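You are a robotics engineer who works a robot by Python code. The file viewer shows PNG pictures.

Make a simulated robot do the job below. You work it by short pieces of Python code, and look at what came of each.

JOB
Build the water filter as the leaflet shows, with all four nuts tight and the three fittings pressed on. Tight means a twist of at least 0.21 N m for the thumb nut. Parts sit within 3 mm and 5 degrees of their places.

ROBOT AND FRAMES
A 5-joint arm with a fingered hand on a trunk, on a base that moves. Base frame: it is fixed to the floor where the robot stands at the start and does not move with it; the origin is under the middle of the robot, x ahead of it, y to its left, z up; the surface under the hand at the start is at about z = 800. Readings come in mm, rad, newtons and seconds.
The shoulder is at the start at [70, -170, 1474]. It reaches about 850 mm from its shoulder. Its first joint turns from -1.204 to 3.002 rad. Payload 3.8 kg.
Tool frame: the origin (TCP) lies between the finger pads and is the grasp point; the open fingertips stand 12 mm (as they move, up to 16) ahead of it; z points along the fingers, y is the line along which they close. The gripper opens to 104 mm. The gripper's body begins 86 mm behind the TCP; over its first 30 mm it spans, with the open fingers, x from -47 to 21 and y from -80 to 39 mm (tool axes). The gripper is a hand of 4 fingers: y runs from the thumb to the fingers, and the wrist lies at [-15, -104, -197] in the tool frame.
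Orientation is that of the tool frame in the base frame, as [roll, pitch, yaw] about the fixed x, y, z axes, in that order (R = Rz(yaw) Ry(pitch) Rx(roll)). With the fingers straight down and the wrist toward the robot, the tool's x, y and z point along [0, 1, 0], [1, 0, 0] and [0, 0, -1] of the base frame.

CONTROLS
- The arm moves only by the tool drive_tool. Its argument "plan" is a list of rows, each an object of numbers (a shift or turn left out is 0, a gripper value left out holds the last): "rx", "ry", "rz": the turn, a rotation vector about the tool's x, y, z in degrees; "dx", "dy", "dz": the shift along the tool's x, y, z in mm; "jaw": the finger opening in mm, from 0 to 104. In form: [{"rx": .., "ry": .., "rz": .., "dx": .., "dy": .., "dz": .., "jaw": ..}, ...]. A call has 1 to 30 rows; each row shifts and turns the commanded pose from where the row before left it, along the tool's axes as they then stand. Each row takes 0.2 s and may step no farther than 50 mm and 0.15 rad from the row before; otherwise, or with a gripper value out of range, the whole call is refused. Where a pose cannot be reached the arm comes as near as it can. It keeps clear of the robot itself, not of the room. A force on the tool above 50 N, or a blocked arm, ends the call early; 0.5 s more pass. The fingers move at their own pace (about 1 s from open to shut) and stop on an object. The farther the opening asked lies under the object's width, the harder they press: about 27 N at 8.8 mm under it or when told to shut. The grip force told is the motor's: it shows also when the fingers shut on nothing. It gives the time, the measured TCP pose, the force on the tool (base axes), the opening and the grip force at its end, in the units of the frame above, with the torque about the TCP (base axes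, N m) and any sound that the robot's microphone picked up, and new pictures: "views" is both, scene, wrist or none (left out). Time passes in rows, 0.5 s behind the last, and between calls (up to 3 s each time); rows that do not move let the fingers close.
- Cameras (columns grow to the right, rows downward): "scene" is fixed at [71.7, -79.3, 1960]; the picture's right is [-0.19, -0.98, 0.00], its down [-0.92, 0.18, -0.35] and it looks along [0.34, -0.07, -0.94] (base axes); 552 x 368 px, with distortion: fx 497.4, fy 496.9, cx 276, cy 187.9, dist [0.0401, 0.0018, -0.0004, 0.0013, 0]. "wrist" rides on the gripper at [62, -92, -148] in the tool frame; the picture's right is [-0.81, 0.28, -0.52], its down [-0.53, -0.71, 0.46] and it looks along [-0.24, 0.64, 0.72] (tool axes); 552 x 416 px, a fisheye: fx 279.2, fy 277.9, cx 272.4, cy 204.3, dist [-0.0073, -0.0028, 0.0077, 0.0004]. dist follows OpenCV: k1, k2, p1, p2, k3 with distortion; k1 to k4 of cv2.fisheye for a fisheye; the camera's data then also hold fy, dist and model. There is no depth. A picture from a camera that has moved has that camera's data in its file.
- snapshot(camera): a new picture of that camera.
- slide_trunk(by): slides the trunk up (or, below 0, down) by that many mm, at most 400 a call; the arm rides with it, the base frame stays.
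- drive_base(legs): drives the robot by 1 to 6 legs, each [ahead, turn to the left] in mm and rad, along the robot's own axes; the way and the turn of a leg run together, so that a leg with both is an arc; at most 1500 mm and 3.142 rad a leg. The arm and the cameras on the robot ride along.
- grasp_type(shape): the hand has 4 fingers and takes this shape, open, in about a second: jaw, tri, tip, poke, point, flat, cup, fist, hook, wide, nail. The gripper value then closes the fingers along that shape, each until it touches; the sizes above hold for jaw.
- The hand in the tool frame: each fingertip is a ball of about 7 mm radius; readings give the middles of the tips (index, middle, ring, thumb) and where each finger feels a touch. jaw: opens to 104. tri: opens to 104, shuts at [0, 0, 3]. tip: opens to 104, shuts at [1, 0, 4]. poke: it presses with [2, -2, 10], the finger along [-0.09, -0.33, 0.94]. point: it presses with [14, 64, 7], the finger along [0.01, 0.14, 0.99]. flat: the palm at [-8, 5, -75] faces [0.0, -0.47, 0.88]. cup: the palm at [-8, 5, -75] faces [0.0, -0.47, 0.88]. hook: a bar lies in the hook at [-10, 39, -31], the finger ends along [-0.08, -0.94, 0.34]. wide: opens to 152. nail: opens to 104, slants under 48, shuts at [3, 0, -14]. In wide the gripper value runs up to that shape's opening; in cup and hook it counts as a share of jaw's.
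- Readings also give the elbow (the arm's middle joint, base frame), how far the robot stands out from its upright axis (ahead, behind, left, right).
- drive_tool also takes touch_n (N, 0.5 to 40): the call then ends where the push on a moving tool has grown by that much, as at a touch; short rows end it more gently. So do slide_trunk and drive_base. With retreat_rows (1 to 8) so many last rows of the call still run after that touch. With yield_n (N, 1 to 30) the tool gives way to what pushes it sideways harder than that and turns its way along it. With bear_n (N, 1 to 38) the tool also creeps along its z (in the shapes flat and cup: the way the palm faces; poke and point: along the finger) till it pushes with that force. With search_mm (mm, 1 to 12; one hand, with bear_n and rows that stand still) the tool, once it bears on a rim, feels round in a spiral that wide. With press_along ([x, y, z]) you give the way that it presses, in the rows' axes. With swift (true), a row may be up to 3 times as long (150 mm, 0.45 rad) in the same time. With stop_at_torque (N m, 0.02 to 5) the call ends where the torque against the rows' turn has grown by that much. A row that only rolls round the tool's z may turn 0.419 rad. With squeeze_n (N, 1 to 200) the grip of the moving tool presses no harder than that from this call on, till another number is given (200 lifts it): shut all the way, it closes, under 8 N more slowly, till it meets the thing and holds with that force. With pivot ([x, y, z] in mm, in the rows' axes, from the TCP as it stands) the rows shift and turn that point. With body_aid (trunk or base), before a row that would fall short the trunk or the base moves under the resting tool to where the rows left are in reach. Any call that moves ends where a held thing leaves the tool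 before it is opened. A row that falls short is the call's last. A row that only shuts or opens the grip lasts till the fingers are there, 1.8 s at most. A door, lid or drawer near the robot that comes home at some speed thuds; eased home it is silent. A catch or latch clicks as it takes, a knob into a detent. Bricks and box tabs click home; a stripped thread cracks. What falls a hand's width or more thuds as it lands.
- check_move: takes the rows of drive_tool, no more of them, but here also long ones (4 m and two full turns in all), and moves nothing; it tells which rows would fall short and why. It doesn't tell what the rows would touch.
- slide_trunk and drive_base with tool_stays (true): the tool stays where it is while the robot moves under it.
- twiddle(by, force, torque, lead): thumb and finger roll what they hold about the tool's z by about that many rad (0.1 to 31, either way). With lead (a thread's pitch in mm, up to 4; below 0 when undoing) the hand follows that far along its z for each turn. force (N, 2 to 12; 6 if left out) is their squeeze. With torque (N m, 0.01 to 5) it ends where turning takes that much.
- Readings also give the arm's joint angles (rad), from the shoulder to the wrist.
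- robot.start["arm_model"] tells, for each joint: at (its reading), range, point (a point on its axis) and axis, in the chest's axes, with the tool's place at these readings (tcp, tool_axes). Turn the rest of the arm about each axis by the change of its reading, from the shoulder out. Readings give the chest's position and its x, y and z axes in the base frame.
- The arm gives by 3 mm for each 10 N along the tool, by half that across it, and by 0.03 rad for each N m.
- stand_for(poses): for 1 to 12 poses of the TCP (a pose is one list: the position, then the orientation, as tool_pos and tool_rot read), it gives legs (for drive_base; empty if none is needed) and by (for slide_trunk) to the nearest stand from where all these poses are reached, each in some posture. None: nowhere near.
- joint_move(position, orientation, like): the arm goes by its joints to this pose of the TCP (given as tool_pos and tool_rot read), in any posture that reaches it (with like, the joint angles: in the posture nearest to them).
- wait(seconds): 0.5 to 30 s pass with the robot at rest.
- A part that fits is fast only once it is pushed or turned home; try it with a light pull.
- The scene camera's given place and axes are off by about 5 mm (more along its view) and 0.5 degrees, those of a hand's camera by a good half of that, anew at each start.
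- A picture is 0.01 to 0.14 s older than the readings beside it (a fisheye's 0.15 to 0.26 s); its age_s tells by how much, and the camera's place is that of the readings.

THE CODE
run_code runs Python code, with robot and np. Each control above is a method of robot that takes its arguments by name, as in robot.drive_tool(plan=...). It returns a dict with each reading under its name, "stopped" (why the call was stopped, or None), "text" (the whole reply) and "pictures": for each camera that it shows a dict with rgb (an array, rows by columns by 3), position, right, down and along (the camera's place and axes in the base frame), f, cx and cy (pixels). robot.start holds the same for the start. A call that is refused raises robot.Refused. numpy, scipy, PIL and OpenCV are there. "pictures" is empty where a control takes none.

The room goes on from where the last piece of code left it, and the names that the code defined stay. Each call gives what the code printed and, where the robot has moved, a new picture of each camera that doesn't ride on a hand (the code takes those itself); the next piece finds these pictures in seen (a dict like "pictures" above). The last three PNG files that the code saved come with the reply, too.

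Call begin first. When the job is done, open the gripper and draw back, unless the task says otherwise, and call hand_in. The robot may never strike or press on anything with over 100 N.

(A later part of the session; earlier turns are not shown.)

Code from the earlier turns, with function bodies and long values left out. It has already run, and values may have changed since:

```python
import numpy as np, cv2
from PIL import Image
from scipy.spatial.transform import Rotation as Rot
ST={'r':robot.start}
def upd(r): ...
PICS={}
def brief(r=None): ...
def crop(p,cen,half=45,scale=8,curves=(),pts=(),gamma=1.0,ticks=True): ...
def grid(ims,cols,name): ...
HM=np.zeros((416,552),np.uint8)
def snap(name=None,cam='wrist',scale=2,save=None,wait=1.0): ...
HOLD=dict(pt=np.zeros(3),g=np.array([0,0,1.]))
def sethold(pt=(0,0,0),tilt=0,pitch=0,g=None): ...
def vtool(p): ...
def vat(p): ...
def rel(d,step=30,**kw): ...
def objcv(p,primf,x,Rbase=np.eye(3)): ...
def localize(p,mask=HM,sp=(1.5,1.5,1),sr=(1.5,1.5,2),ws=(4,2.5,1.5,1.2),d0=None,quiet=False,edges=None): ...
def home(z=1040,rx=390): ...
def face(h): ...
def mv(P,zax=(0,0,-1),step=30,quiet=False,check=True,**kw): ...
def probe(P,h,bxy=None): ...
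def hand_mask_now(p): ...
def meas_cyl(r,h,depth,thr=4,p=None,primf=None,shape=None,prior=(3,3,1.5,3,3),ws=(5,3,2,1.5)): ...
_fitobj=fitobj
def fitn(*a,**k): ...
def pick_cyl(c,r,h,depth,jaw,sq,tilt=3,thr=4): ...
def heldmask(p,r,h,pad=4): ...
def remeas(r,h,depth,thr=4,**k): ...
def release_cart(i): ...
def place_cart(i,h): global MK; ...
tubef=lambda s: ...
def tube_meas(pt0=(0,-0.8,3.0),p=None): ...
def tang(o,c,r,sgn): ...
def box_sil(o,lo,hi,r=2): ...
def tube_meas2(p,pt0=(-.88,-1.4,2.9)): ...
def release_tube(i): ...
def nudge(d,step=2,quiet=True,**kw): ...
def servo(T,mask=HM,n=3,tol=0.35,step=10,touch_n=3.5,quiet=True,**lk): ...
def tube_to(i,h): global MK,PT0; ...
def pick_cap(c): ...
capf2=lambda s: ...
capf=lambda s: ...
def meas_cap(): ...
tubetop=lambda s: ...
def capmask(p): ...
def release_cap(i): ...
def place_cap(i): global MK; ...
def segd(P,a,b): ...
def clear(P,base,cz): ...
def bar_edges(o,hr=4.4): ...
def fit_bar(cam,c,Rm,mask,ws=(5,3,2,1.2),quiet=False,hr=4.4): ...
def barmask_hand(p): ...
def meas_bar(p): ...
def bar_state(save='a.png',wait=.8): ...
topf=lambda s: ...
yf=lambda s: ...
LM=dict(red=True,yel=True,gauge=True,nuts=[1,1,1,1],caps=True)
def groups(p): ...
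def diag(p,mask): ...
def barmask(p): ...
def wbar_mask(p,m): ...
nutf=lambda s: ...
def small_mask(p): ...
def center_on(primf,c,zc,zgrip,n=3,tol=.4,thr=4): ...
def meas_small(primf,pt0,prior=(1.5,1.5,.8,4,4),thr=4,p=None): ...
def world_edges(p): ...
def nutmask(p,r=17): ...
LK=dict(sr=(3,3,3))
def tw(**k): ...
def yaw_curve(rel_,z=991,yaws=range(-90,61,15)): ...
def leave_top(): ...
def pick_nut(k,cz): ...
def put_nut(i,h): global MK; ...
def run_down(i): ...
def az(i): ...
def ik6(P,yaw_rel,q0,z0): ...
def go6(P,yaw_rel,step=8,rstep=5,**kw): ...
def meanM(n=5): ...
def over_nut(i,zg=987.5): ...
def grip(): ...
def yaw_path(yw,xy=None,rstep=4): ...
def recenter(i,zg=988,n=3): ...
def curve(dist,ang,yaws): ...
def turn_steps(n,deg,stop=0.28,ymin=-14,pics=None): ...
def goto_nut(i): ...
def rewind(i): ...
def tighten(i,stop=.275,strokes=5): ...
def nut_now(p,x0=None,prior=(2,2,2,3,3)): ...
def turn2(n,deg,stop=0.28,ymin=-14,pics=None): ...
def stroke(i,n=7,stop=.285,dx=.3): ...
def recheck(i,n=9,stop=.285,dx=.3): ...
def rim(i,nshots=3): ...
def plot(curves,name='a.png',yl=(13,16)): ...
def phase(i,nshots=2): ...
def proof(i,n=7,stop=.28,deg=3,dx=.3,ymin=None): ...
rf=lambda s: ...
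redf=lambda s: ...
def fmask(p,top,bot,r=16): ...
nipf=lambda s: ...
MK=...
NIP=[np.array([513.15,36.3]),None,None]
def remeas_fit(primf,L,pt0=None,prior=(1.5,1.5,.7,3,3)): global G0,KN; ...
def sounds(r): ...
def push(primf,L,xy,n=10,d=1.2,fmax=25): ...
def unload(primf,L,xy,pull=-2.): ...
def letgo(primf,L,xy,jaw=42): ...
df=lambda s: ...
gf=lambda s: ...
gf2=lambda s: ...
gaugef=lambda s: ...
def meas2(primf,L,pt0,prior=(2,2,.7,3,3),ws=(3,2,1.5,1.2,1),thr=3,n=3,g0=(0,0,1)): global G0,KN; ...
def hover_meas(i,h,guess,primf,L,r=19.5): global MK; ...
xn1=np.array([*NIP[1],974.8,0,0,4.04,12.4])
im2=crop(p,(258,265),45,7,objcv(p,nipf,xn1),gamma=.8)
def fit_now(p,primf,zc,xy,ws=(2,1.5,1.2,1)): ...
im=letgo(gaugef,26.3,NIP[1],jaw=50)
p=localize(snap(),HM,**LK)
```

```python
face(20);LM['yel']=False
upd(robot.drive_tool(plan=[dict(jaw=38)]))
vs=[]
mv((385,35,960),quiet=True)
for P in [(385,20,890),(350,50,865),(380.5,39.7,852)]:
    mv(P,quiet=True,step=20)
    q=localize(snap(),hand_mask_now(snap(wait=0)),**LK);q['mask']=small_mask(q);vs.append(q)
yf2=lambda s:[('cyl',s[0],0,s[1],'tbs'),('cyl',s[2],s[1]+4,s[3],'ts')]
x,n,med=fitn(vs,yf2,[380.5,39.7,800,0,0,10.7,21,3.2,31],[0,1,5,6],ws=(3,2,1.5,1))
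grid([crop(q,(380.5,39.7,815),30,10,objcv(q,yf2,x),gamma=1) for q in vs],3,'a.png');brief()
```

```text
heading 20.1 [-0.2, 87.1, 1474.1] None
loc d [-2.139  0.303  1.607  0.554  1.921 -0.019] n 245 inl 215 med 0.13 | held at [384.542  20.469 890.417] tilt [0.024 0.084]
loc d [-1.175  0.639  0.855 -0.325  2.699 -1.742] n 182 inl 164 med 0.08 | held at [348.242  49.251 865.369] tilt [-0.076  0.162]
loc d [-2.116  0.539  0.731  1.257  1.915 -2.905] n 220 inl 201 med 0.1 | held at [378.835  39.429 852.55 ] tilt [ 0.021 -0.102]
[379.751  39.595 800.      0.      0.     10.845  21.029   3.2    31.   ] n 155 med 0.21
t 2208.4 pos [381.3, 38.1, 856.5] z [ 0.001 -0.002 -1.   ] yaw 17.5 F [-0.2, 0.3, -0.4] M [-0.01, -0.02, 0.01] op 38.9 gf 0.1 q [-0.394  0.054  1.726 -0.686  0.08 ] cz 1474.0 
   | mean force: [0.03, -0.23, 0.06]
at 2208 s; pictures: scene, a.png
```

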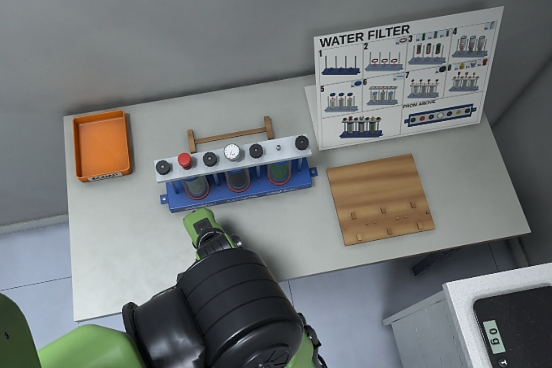

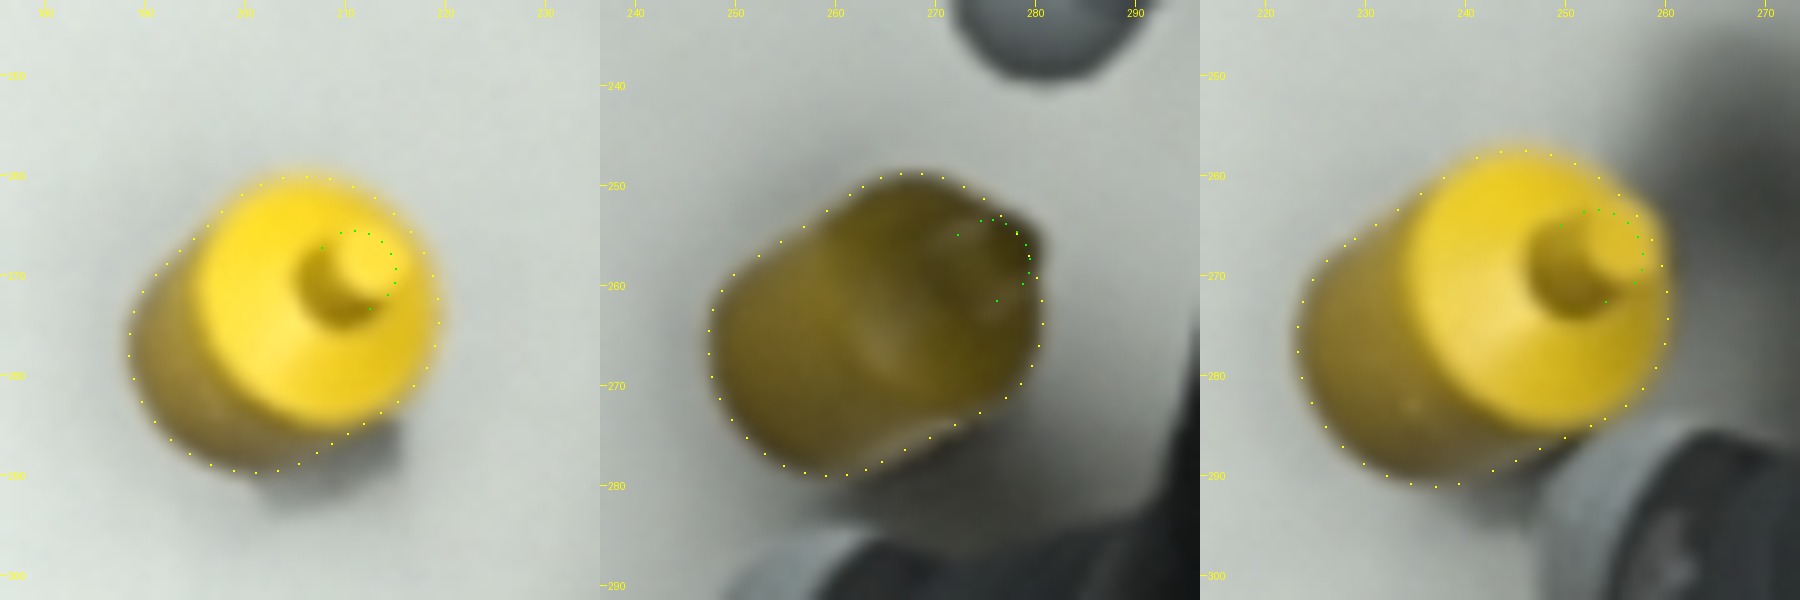

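```python
nz=lambda s:[('cyl',s[0],26,s[1],'t')]
xz,n,med=fitn(vs[1:],nz,[x[0],x[1],800,0,0,3.3,34.5],[6],ws=(2,1.5,1))
ZN=xz[6]
yelf=lambda s:[('cyl',10.75,-13,8,'tbs'),('cyl',3.3,13,ZN-813,'t')]
c=x[:2].copy();v=vat(vs[-1])
rel([c[0]-v[0],c[1]-v[1],838-v[2]],step=4,quiet=True,touch_n=4)
p=snap();xx,n,med=fitn([p],yelf,[c[0],c[1],813,0,0,0],[0,1,2],ws=(4,3,2,1.5),mask=small_mask(p),prior=[4,4,1]);v=vat(p);print(xx[:3]-v)
assert n>25 and np.hypot(*(xx[:2]-v[:2]))<3
r=rel([xx[0]-v[0],xx[1]-v[1],xx[2]-v[2]],step=3,touch_n=4,quiet=True);assert not r['stopped']
p,xx=center_on(yelf,c,813,813.3,n=3,tol=.45)
im1=crop(p,(265,262),40,7,objcv(p,yelf,xx),gamma=.7)
upd(robot.drive_tool(plan=[dict(jaw=0)],squeeze_n=12));upd(robot.wait(seconds=.7));brief()
assert 11<ST['r']['opening']<24
rel([0,0,16],step=4,quiet=True);mv((375,35,900),step=15)
im3=meas2(yelf,13,np.array([1.2,-1.5,4.2]),ws=(4,3,2,1.5,1),thr=4)
grid([im1,im3.resize(im1.size)],2,'a.png')
```

```text
[379.751  39.595 800.      0.      0.      3.3    33.11 ] n 15 med 0.38
[380.631  38.82  814.13    0.      0.      0.   ] n 37 med 0.1
[ -0.218  -0.472 -22.938]
[381.158  38.594 815.017   0.      0.      0.   ] n 43 med 0.23
err [-0.358 -0.294  0.317]
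[381.07  38.55 815.06   0.     0.     0.  ] n 44 med 0.29
err [-0.346 -0.215  0.371]
t 2216.6 pos [381.1, 37.9, 819.7] z [ 0.002  0.002 -1.   ] yaw 17.5 F [0.7, -0.3, 0.4] M [0.03, 0.03, 0.03] op 17.7 gf 12.4 q [-0.349  0.047  1.553 -0.559  0.073] cz 1474.0 
   | mean force: [0.0, 0.36, 0.24]
   | touch: [[-0.4, 9.4, 3.9], -, -, [0.7, -11.6, 3.5]]
t 2219.2 pos [376.5, 33.5, 905.6] z [ 0.     0.001 -1.   ] yaw 16.7 F [-0.2, 0.5, -0.1] M [0.0, 0.02, -0.04] op 17.7 gf 12.7 q [-0.449  0.073  1.936 -0.845  0.113] cz 1474.0 
   | touch: [[-0.2, 10.4, 3.5], -, -, [1.3, -11.3, 3.3]]
[ 0.517 -1.588  4.17   0.019  1.157  0.   ] n 21 med 0.11
[ 0.53  -1.599  4.155 -0.083  1.322  0.   ] n 21 med 0.13
[ 0.652 -1.73   4.37  -1.034 -0.143  0.   ] n 22 med 0.1
{'pt': array([ 0.53 , -1.599,  4.17 ]), 'g': array([-0.001, -0.02 ,  1.   ])}
bottom [ 0.511 -1.861 17.168]
at 2220 s; pictures: scene, a.png
```

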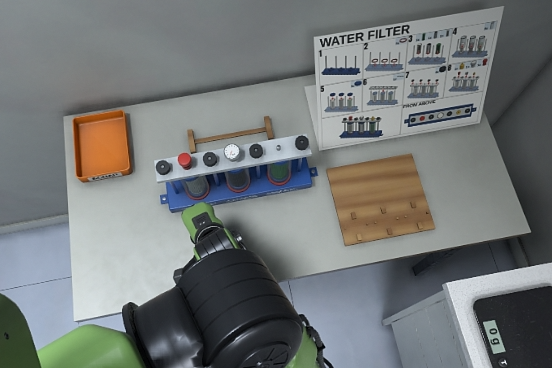

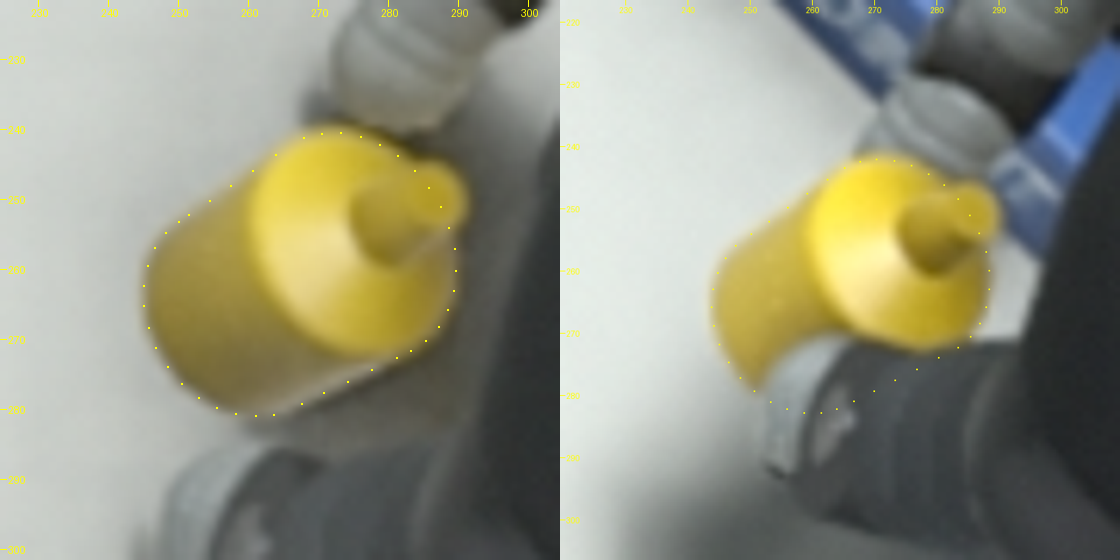

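```python
q=localize(PICS['last'],nutmask(PICS['last'],17),**LK)
x2,n,med=fitn([q],yelf,[c[0],c[1],813,0,0,0],[0,1],ws=(3,2,1.5,1),mask=small_mask(q))
t,R=vtool(q);print('part in tool before grip',R.T@(x2[:3]-t),'axis',R.T@np.array([0,0,-1.]))
x3,n,med=fitn([q],yelf,[c[0],c[1],813,0,0,0],[0,1,2],ws=(3,2,1.5,1),mask=small_mask(q));print(R.T@(x3[:3]-t))
```

```text
loc d [-1.038  0.546 -0.055 -0.167  2.215  2.04 ] n 199 inl 167 med 0.14 | held at [378.331  38.934 801.245] tilt [-1.119 -0.467]
[380.758  38.96  813.      0.      0.      0.   ] n 40 med 0.44
part in tool before grip [-0.205  0.449  5.41 ] axis [0.    0.001 1.   ]
[378.368  39.723 816.971   0.      0.      0.   ] n 40 med 0.15
[ 1.245 -1.6    1.44 ]
at 2220 s; pictures: none, as the robot has not moved
```

```python
q['mask']=small_mask(q)
yb=lambda s:[('cyl',s[0],0,s[1],'tbs')]
xs_,n,med=fitn(vs+[q],yb,[380,39.4,800,0,0,10.8,21],[0,1,5,6],ws=(2,1.5,1))
xq,n,med=fitn([q],yb,xs_,[0,1,5,6],ws=(2,1.5,1))
t,R=vtool(q);print(R.T@(np.r_[xq[:2],813]-t))
yelf=lambda s:[('cyl',xq[5],-13,xq[6]-13,'tbs')]
im=meas2(yelf,13,np.array([0.2,-.7,5.8]),prior=(2,2,.3,1.5,1.5),ws=(3,2,1.5,1),thr=4);im.save('a.png')
```

```text
[379.539  39.605 800.      0.      0.     10.709  21.82 ] n 163 med 0.25
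[380.954  38.959 800.      0.      0.     11.013  21.598] n 42 med 0.21
[-0.265  0.635  5.409]
[-0.171 -0.88   5.858 -0.766 -0.035  0.   ] n 21 med 0.15
[-0.192 -0.889  5.855 -0.628 -0.026  0.   ] n 21 med 0.13
[-0.143 -0.911  5.861 -0.685 -0.055  0.   ] n 21 med 0.12
{'pt': array([-0.171, -0.889,  5.858]), 'g': array([-0.012,  0.001,  1.   ])}
bottom [-0.326 -0.881 18.857]
at 2221 s; pictures: scene, a.png
```

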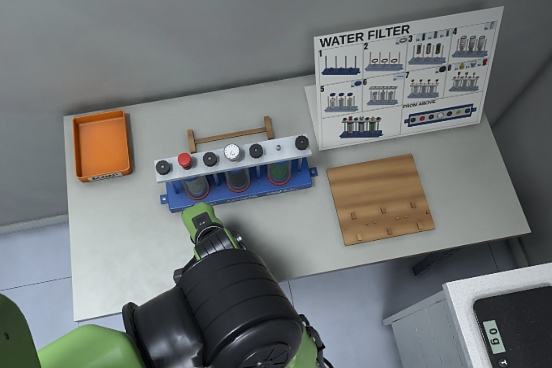

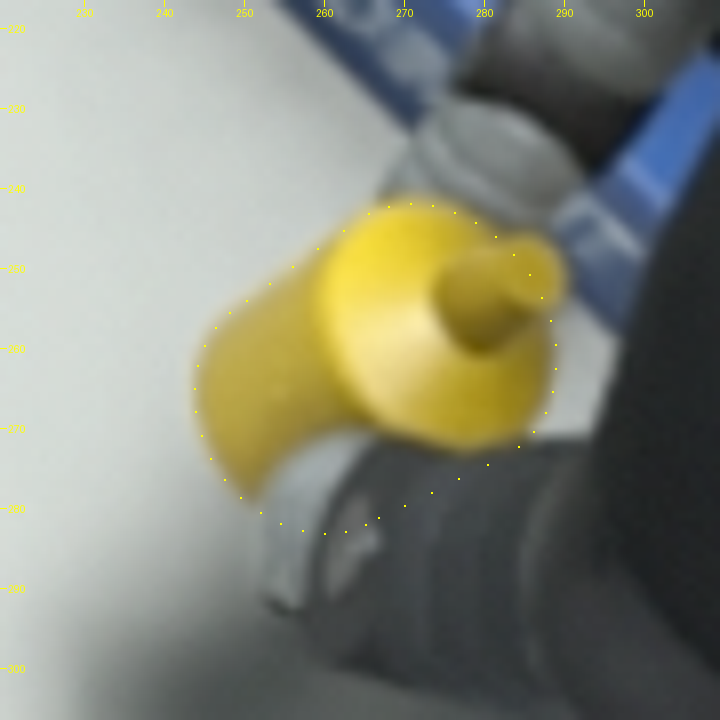

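```python
KN=np.array([0.15,-1.25,5.0]);G0=np.array([-0.006,0,1.]);sethold(KN+13*G0,g=G0)
xs,ims=hover_meas(2,-10,(513.8,-164.1),yelf,13,r=17)
grid(ims,3,'a.png');print(HOLD);brief()
```

```text
heading -10.3 [1.2, 87.1, 1475.1] None
loc d [-0.727  0.376  0.172  1.046 -0.911  0.903] n 477 inl 418 med 0.16 | held at [ 463.36  -154.655 1024.372] tilt [0.113 0.162]
loc d [-0.591 -0.317  0.722  0.677  1.171  2.581] n 302 inl 236 med 0.17 | held at [ 513.925 -164.93  1023.123] tilt [0.092 0.209]
loc d [0.597 0.184 1.249 2.43  2.735 0.135] n 297 inl 229 med 0.26 | held at [ 522.345 -175.694 1024.77 ] tilt [-0.571 -0.077]
[ 513.742 -164.09   974.8      0.       0.       4.04    12.4  ] n 22 med 0.12
[ 513.788 -164.622  974.8      0.       0.       4.04    12.4  ] n 22 med 0.37
[ 513.822 -164.842  974.8      0.       0.       4.04    12.4  ] n 22 med 0.31
{'pt': array([ 0.072, -1.25 , 18.   ]), 'g': array([-0.006,  0.   ,  1.   ])}
t 2230.5 pos [524.2, -176.2, 1041.7] z [-0.007  0.002 -1.   ] yaw -12.5 F [0.4, -0.3, -0.2] M [-0.01, 0.03, 0.02] op 16.9 gf 12.3 q [ 0.264  0.024  1.719 -1.344  0.04 ] cz 1474.3 
   | mean force: [-0.01, 0.15, -0.1]
   | touch: [[0.1, 9.8, 4.1], -, -, [1.0, -12.0, 2.4]]
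at 2231 s; pictures: scene, a.png
```

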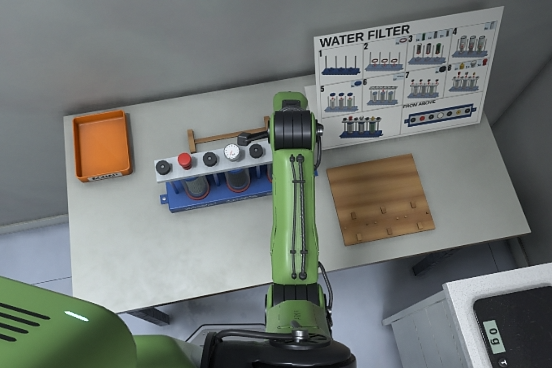

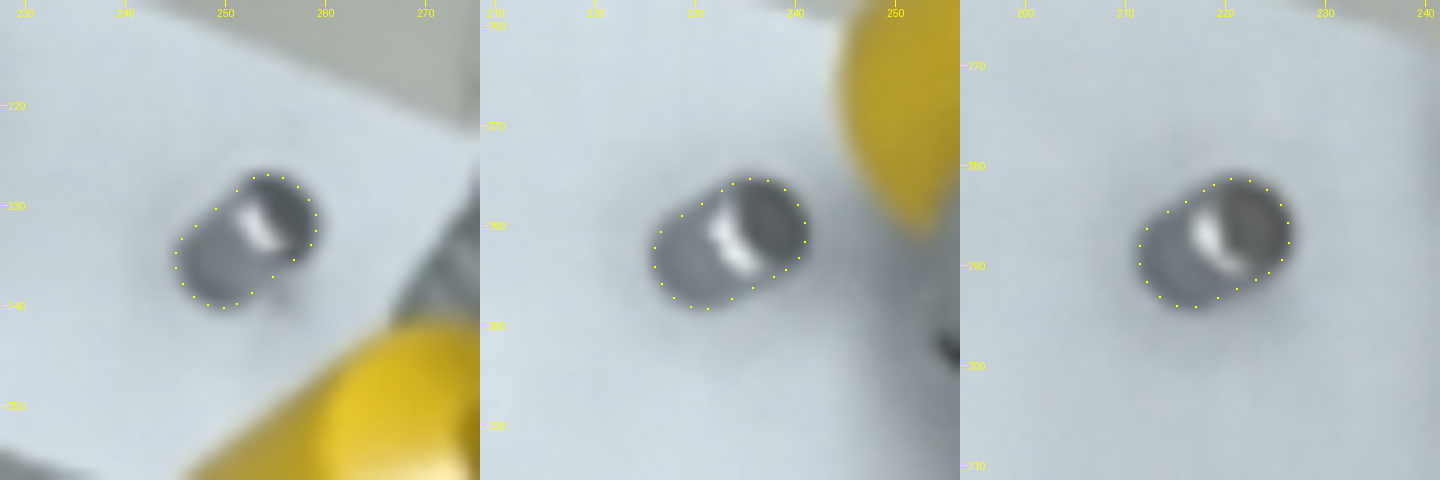

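```python
NIP[2]=np.array([513.8,-164.6])
mv((*NIP[2],1012),quiet=True,step=10)
p=servo((*NIP[2],1003),MK,n=1,step=4,tol=.45,**LK)
p=servo((*NIP[2],991),MK,n=5,step=3,tol=.35,**LK)
xn1=np.array([*NIP[2],974.8,0,0,4.04,12.4])
im2=crop(p,(262,265),40,7,objcv(p,nipf,xn1),gamma=.8)
r=nudge([0,0,-11],step=.8,touch_n=3,quiet=False)
p=localize(snap(),MK,**LK);print(meanM(5))
grid([im2,crop(p,(262,265),40,7,objcv(p,nipf,xn1),gamma=.8)],2,'a.png')
```

```text
loc d [ 0.281 -0.159  0.465 -0.653  0.407  2.263] n 275 inl 247 med 0.12 | held at [ 513.448 -164.174 1012.899] tilt [ 0.311 -0.043]
loc d [-0.854 -0.581 -1.36   1.196 -0.873  1.089] n 274 inl 248 med 0.14 | held at [ 512.737 -163.754 1002.945] tilt [-0.229  0.112]
loc d [-0.8   -0.65  -1.262  1.102 -0.785  1.093] n 273 inl 246 med 0.12 | held at [ 512.803 -163.858 1003.058] tilt [-0.224  0.099]
loc d [-0.416  0.399  0.062  0.88   1.01   0.877] n 267 inl 246 med 0.14 | held at [ 513.786 -164.444  991.154] tilt [-0.256  0.026]
t 2240.4 pos [514.8, -164.0, 998.5] z [-0.002  0.004 -1.   ] yaw -11.2 F [-0.6, -0.7, -0.7] M [0.02, 0.0, -0.02] op 17.3 gf 5.2 q [ 0.202  0.005  1.642 -1.203  0.019] cz 1474.3 
   | touch: [[0.8, 11.3, 3.8], -, -, [1.1, -11.4, 3.1]]
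loc d [-0.34  -0.105 -0.214 -0.144  0.053 -0.036] n 297 inl 264 med 0.16 | held at [ 513.951 -164.306  979.54 ] tilt [-0.243 -0.016]
(array([ 0.01 , -0.016,  0.004]), array([ 0.22, -0.08,  0.08]))
at 2244 s; pictures: scene, a.png
```

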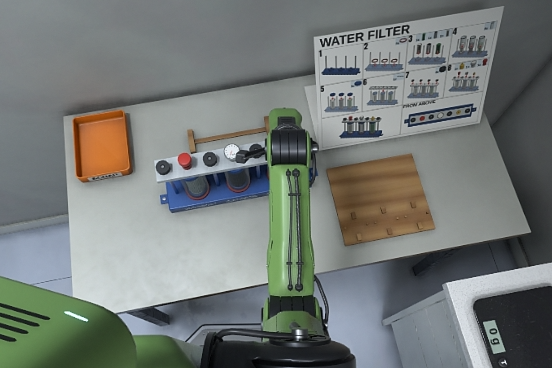

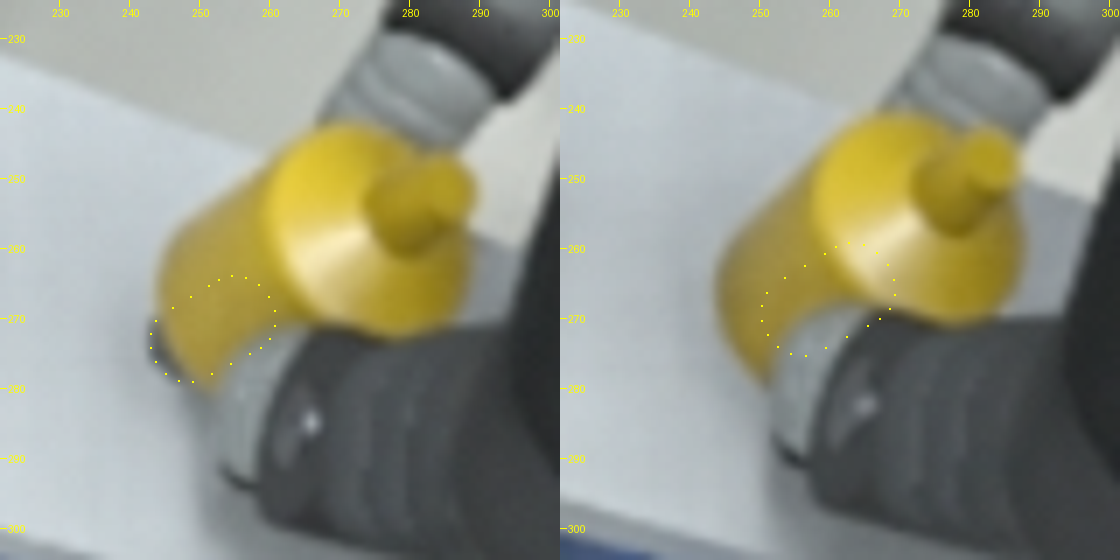

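```python
brief()
p=localize(snap(),MK,**LK)
m=small_mask(p)
yel3=lambda s:[('cyl',10.9,-13,8.6,'tbs'),('cyl',3.3,13,21.5,'tn')]
x=_fitobj([p],yelf,np.r_[NIP[2],979.5+13,0,0,0],range(5),ws=(4,3,2,1.5,1),mask=m,prior=[2,2,.7,8,8],thr=3)
c_=x[:3];Rm=Rot.from_rotvec(np.radians([x[3],x[4],0])).as_matrix();print('bottom',c_+Rm@[0,0,-13],'at nipple top',c_+Rm@[0,0,-5])
crop(p,(265,262),36,12,objcv(p,yel3,x),gamma=.8).save('a.png')
```

```text
t 2244.0 pos [514.9, -164.0, 998.5] z [-0.001  0.004 -1.   ] yaw -11.2 F [0.4, -0.9, 0.1] M [0.01, -0.02, -0.01] op 16.6 gf 5.5 q [ 0.202  0.005  1.642 -1.203  0.019] cz 1474.3 
   | mean force: [0.15, 0.09, -0.26]
   | touch: [[0.4, 10.9, 4.2], -, -, [0.9, -9.9, 3.5]]
loc d [-0.281 -0.214 -0.348  0.084 -0.079 -0.093] n 292 inl 262 med 0.15 | held at [ 514.028 -164.262  979.499] tilt [-0.236  0.001]
[ 513.882 -163.704  992.286   -4.776    0.844    0.   ] n 21 med 0.18
bottom [ 513.691 -164.787  979.333] at nipple top [ 513.808 -164.121  987.304]
at 2245 s; pictures: scene, a.png
```

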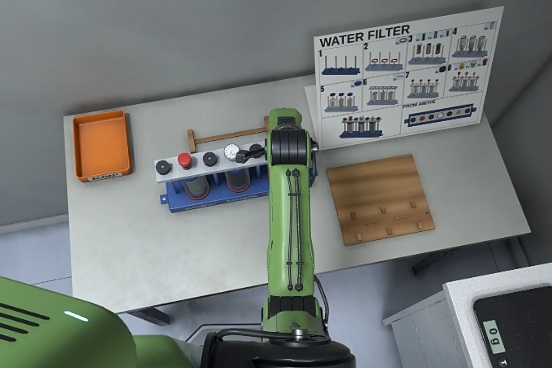

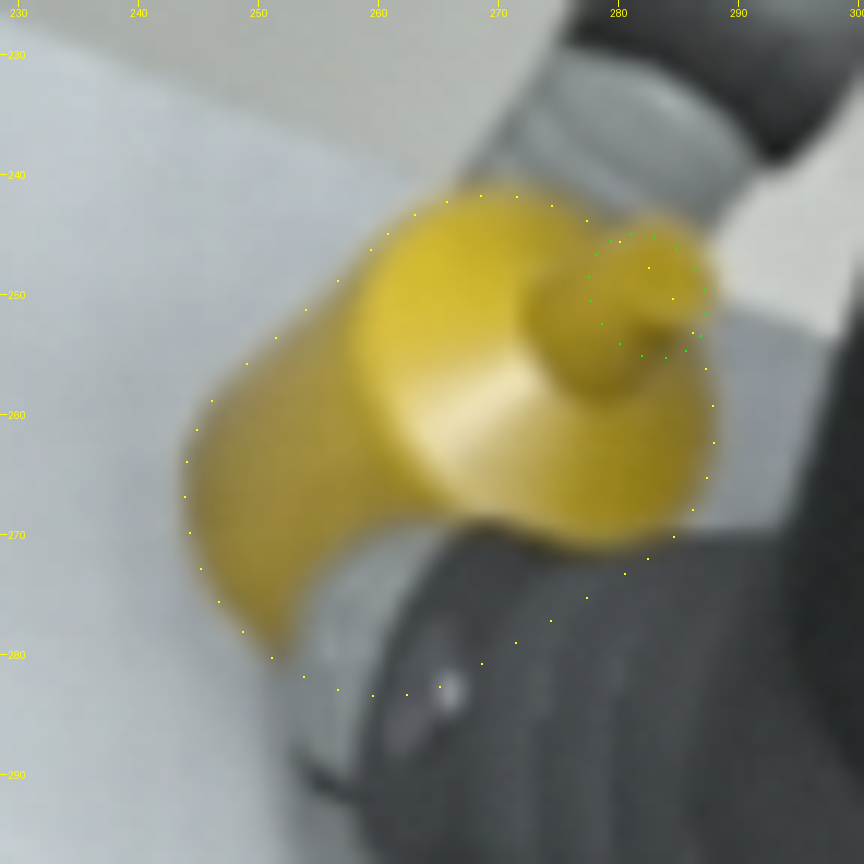

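```python
def fit_now(p,primf,zc,xy,ws=(3,2,1.5,1)):
    return _fitobj([p],primf,np.r_[xy,zc,0,0,0],range(5),ws=ws,mask=small_mask(p),prior=[.6,.6,2,6,6],quiet=True,thr=3)
nudge([0,-.9,0],step=.45)
upd(robot.drive_tool(plan=[dict(jaw=0)],squeeze_n=14));print(meanM(3));brief()
push(yelf,13,NIP[2],n=6,d=1.0,fmax=8)
```

```text
(array([0.013, 0.003, 0.003]), array([-0.067,  0.167,  0.067]))
t 2247.2 pos [514.9, -164.0, 998.5] z [-0.001  0.004 -1.   ] yaw -11.2 F [0.1, 0.2, 0.5] M [0.02, 0.01, 0.01] op 15.6 gf 5.7 q [ 0.202  0.005  1.642 -1.203  0.019] cz 1474.3 
   | mean force: [0.13, -0.11, -0.39]
   | touch: [[1.0, 10.9, 4.4], -, -, [1.3, -10.7, 3.5]]
hand-bottom [ 514.1 -164.5  978.3] part bottom z 977.9 tilt [-3.   2.3] F [0.1 0.1 0.4] op 15.6  
hand-bottom [ 514.3 -164.9  977.2] part bottom z 976.0 tilt [-4.5  0.3] F [ 0.8 -0.4 -0.1] op 16.6  
hand-bottom [ 514.1 -165.   976.4] part bottom z 975.0 tilt [-3.  -0.9] F [ 0.  -0.3 -0.3] op 15.0  
hand-bottom [ 514.  -165.1  975.4] part bottom z 975.2 tilt [-0.3  1.5] F [-0.  -0.1  1.6] op 13.4  
hand-bottom [ 514.  -165.   975.2] part bottom z 975.0 tilt [0.4 0.5] F [-0.1 -0.1  3.8] op 13.4  
hand-bottom [ 514.  -164.9  974.9] part bottom z 975.8 tilt [2.9 3. ] F [-1.1 -0.5  5.1] op 13.5
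at 2261 s; pictures: scene, a.png
```

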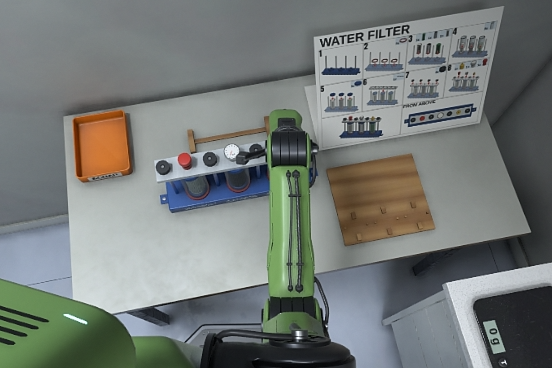

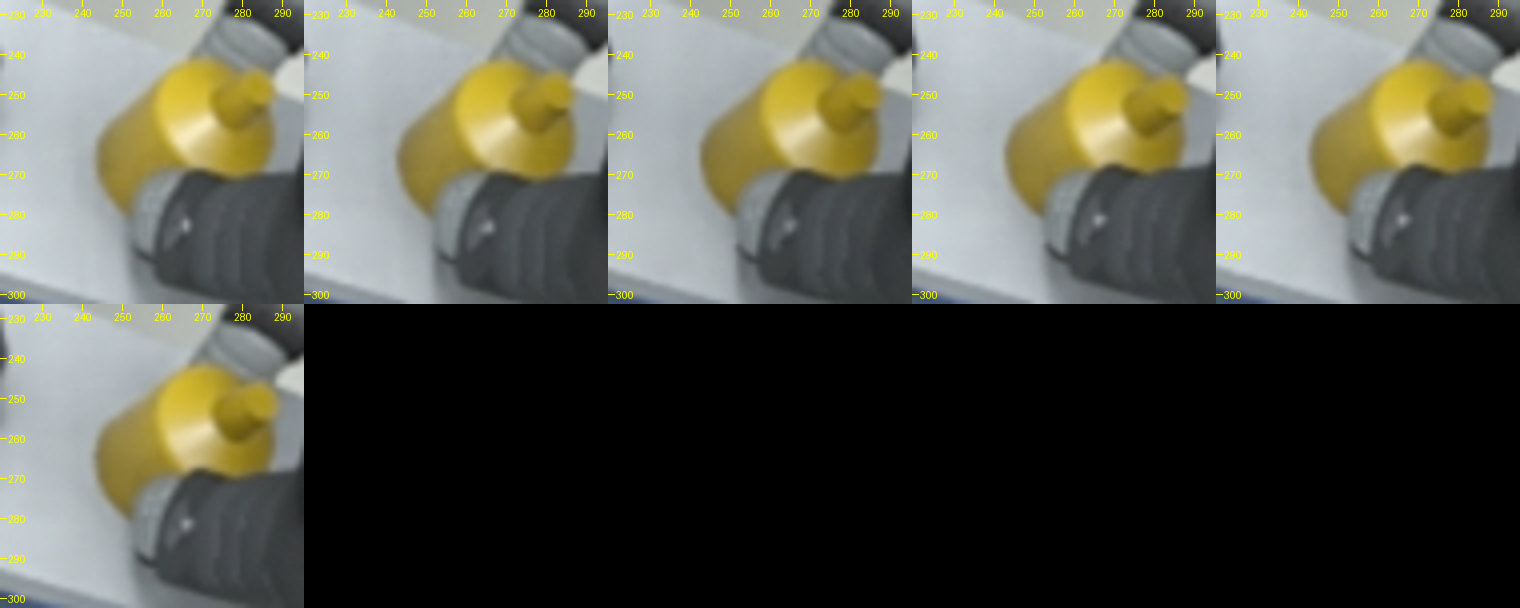

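```python
_upd0=upd
def upd(r):
    for l in r['text'].split('\n'):
        if 'heard' in l:print('   >>>',l)
    return _upd0(r)
upd(robot.drive_tool(plan=[dict(jaw=0)],squeeze_n=22));print(meanM(3));brief()
push(yelf,13,NIP[2],n=8,d=1.2,fmax=15)
```

```text
(array([-0.017, -0.047, -0.003]), array([-0.867, -0.333,  5.567]))
t 2263.3 pos [514.4, -165.6, 993.1] z [ 0.002  0.006 -1.   ] yaw -11.2 F [-1.5, -0.6, 5.4] M [-0.01, -0.06, -0.02] op 12.1 gf 21.9 q [ 0.199  0.007  1.627 -1.18   0.019] cz 1473.7 
   | mean force: [-1.21, -0.54, 5.81]
   | touch: [[1.0, 10.3, 4.5], -, -, [1.1, -11.1, 3.1]]
hand-bottom [ 514.  -164.9  974.8] part bottom z 975.8 tilt [2.6 3.7] F [-0.9 -0.2  6.7] op 12.1  
hand-bottom [ 514.1 -164.9  974.4] part bottom z 975.7 tilt [2.7 2.9] F [-1.1 -0.7  8.3] op 12.1  
hand-bottom [ 513.6 -165.5  973.5] part bottom z 975.5 tilt [2.3 2. ] F [-1.9 -0.7  8. ] op 11.5  
   >>> heard: snap
hand-bottom [ 513.6 -165.4  973.2] part bottom z 975.5 tilt [2.9 2.7] F [-3.7 -2.6 10.9] op 11.4  ['heard: snap']
hand-bottom [ 513.5 -165.6  972.7] part bottom z 975.3 tilt [2.5 2.5] F [-4.4 -1.7 12.2] op 12.1  
hand-bottom [ 513.5 -165.2  972.8] part bottom z 974.3 tilt [ 0.3 -0.8] F [-4.6 -2.7 13. ] op 12.1  
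hand-bottom [ 513.6 -165.3  972.6] part bottom z 974.2 tilt [-0.5 -1.7] F [-4.4 -2.1 14.2] op 12.0  
hand-bottom [ 513.8 -165.3  972.1] part bottom z 974.0 tilt [-0.4 -2.1] F [-5.  -1.3 15.8] op 12.0
at 2280 s; pictures: scene, a.png
```

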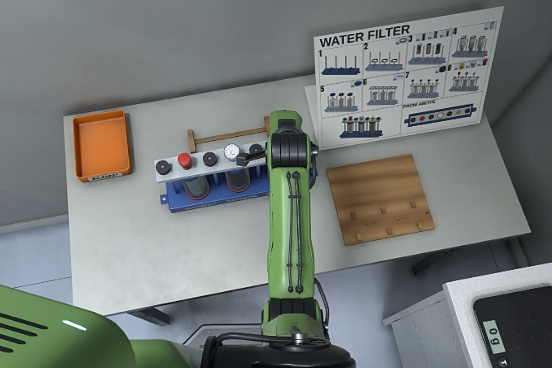

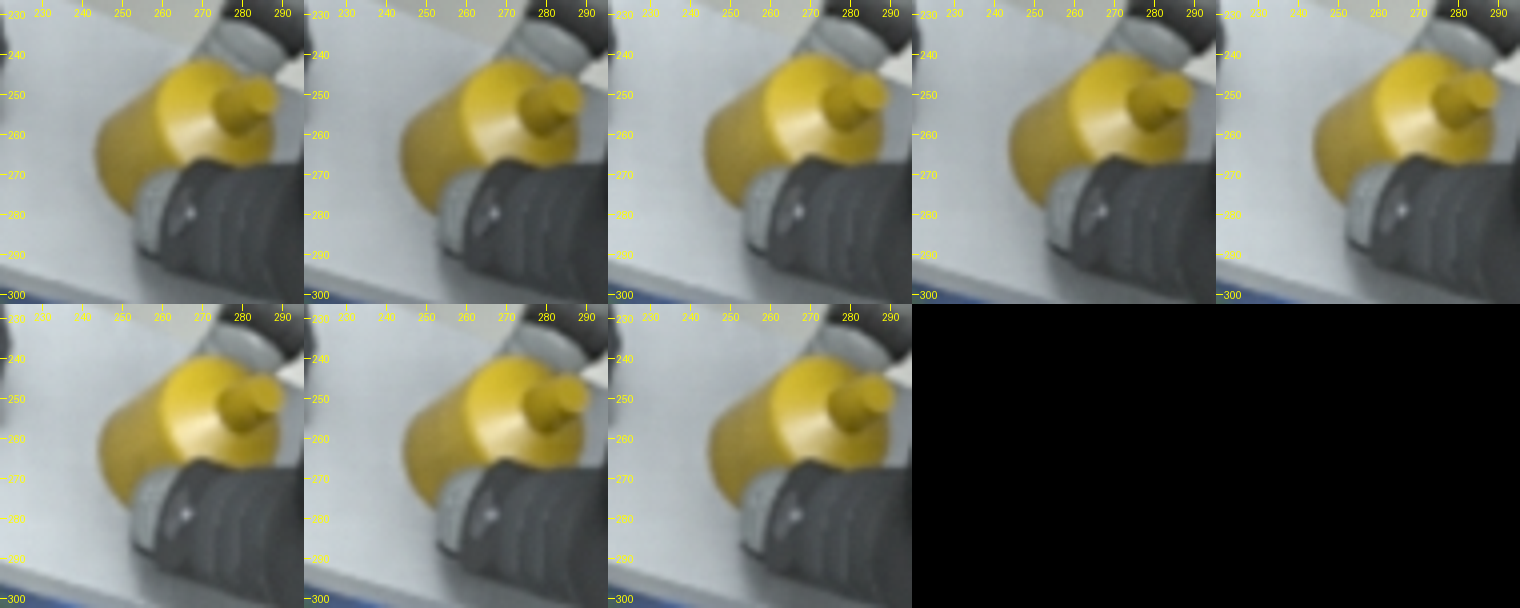

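```python
upd(robot.drive_tool(plan=[dict(jaw=0)],squeeze_n=16))
unload(yelf,13,NIP[2],pull=-2.5);im=letgo(yelf,13,NIP[2],jaw=38)
mv((513,-164,1050),quiet=True);mv(home(1055),quiet=True)
p=localize(snap(),HM,**LK)
grid([im,crop(p,(513,-164,990),45,7)],2,'a.png')
```

```text
F [-1.1 -2.9  8.3] 
F [-0.9 -2.7  4.9] 
F [-1.1 -0.1 -2. ] 
F [-1.5  0.7 -2.6] 
under pull: part bottom z 976.1
free [ 0.3   -0.033  0.133] [ 514.253 -164.942] bottom z 973.9 [-1.459 -1.131]
loc d [-0.117 -0.507  0.783  0.383  0.925 -1.541] n 603 inl 549 med 0.14 | held at [ 354.05  -142.218 1056.424] tilt [-0.36   0.082]
at 2300 s; pictures: scene, a.png
```

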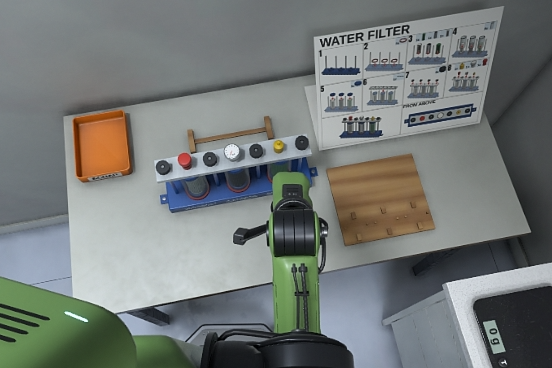

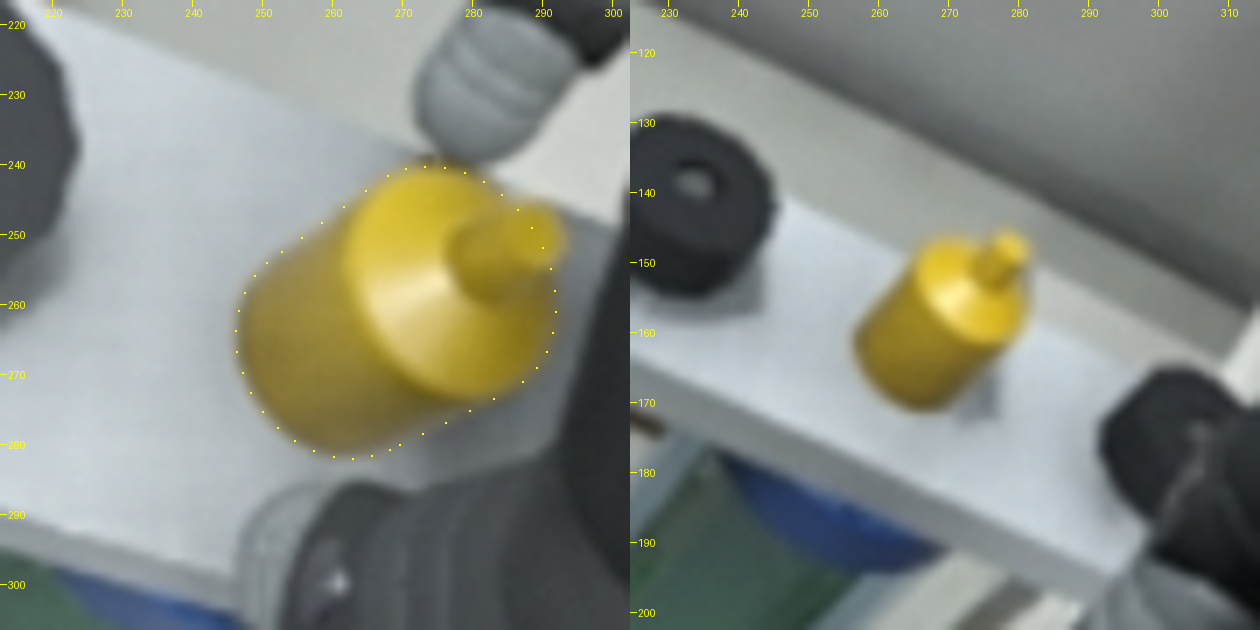

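```python
face(0);upd(robot.drive_tool(plan=[dict(jaw=50)]))
sethold((0.1,-.6,3.7))
mv((*NIP[1],1045),quiet=True)
p=snap();MK=nutmask(p,21)
p=servo((*NIP[1],1024),MK,n=2,step=5,tol=.6,**LK)
r=nudge([0,0,-22.5],step=2.5,touch_n=4);assert not r['stopped']
p=servo((*NIP[1],1001),MK,n=4,step=2,tol=.4,**LK)
upd(robot.drive_tool(plan=[dict(jaw=0)],squeeze_n=20));print(meanM(4));brief()
sethold((0.1,-.6,3.7+26.3))
push(gaugef,26.3,NIP[1],n=9,d=1.5,fmax=14)
```

```text
heading 0.1 [0.2, 87.8, 1474.1] None
loc d [ 0.437  1.883 -0.174 -1.087 -1.179 -0.901] n 359 inl 290 med 0.18 | held at [ 514.52   -64.118 1044.46 ] tilt [-0.118  0.097]
loc d [-0.517  1.468  0.013 -0.017  0.905 -0.558] n 388 inl 321 med 0.17 | held at [ 512.638  -64.565 1024.067] tilt [ 0.223 -0.23 ]
loc d [-1.398  0.644  0.28  -1.631 -0.249 -0.528] n 382 inl 318 med 0.17 | held at [ 513.831  -63.904 1023.953] tilt [ 0.235 -0.152]
loc d [-1.239  0.089  0.065 -1.71  -0.509 -0.059] n 386 inl 314 med 0.19 | held at [ 513.533  -64.136 1001.936] tilt [ 0.232 -0.165]
(array([ 0.005, -0.005, -0.005]), array([ 0.975, -0.65 ,  0.3  ]))
t 2316.3 pos [515.8, -64.7, 1004.8] z [ 0.004 -0.001 -1.   ] yaw 0.4 F [0.1, -0.6, 0.6] M [0.03, -0.01, -0.03] op 25.4 gf 20.2 q [ 0.094 -0.003  1.806 -1.251 -0.009] cz 1474.1 
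   | mean force: [0.75, -0.87, -0.38]
   | touch: [[1.3, 16.1, 3.9], -, -, [1.0, -17.3, 3.3]]
hand-bottom [513.6 -64.5 975. ] part bottom z 973.6 tilt [ 0.2 -0.5] F [ 2.  -1.1  2.3] op 25.5  
hand-bottom [513.8 -64.2 974.7] part bottom z 973.5 tilt [ 0.2 -0.7] F [-0.4 -2.1  4.9] op 25.5  
hand-bottom [514.  -64.3 974.5] part bottom z 973.5 tilt [ 0.2 -0.5] F [ 0.1 -1.6  6.8] op 25.6  
hand-bottom [513.9 -64.5 974.4] part bottom z 973.5 tilt [ 0.3 -0.5] F [ 0.7 -1.1  7.8] op 25.6  
hand-bottom [514.1 -64.3 974.1] part bottom z 973.5 tilt [ 0.3 -0.5] F [-0.6 -0.8 11.4] op 25.6  
hand-bottom [514.1 -64.3 974. ] part bottom z 973.4 tilt [ 0.4 -0.6] F [-0.4 -0.7 13.4] op 26.0  
hand-bottom [514.2 -64.4 973.8] part bottom z 973.4 tilt [ 0.4 -0.6] F [-0.7 -0.6 14.9] op 26.0
at 2331 s; pictures: scene, a.png
```

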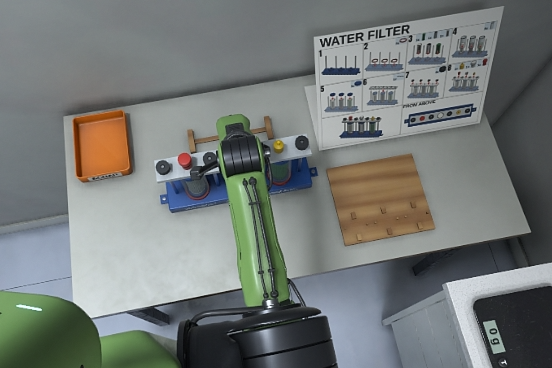

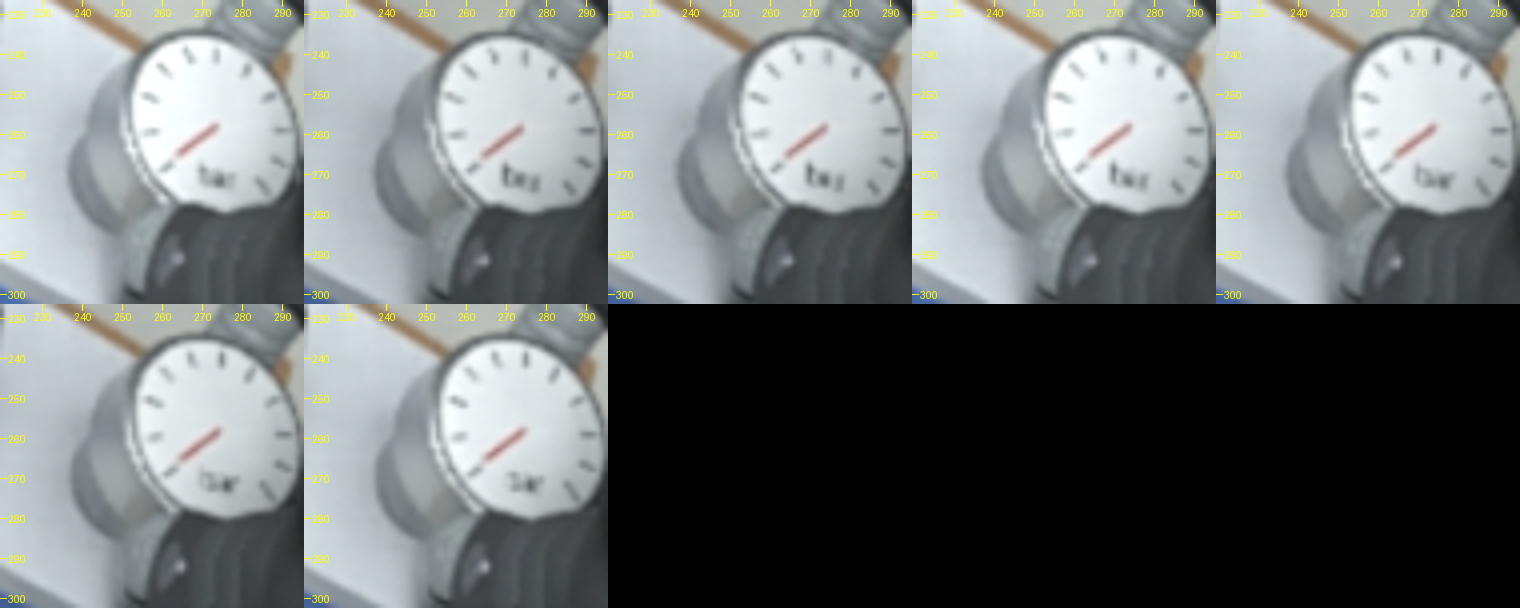

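```python
unload(gaugef,26.3,NIP[1],pull=-2.5);im=letgo(gaugef,26.3,NIP[1],jaw=50)
mv((513,-64,1050),quiet=True);mv(home(1055),quiet=True)
fv=[]
for P in [(380,-80,960),(350,-170,930),(370,-260,930)]:
    mv(P,quiet=True);fv.append(localize(snap(),hand_mask_now(snap(wait=0)),**LK))
for q,nm in zip(fv,'abc'):
    Image.fromarray(q['rgb']).crop((40,0,460,290)).resize((1260,870),Image.LANCZOS).save(nm+'.png')
```

```text
F [ 0.4 -1.3 10.2] 
F [ 0.4 -3.1  5.5] 
F [ 0.9 -0.8  1. ] 
F [-0.6 -2.3  0.4] 
F [ 0.2 -2.2 -1.9] 
F [-1.4 -1.7 -4.8] 
under pull: part bottom z 973.5
free [-0.333  0.033  0.   ] [513.816 -64.44 ] bottom z 973.5 [ 0.015 -0.325]
loc d [ 0.056  0.742  1.249 -0.995  4.315 -1.243] n 380 inl 352 med 0.1 | held at [379.65  -78.601 960.681] tilt [-0.757  0.016]
loc d [ 0.306 -0.187  1.455 -0.771  6.207 -0.36 ] n 584 inl 520 med 0.12 | held at [ 348.833 -170.177  933.141] tilt [-0.319 -0.026]
loc d [ 0.78  -0.193  1.961  0.53   4.888 -1.09 ] n 318 inl 293 med 0.14 | held at [ 370.009 -259.85   932.345] tilt [-0.064 -0.   ]
at 2361 s; pictures: scene, a.png, b.png, c.png
```

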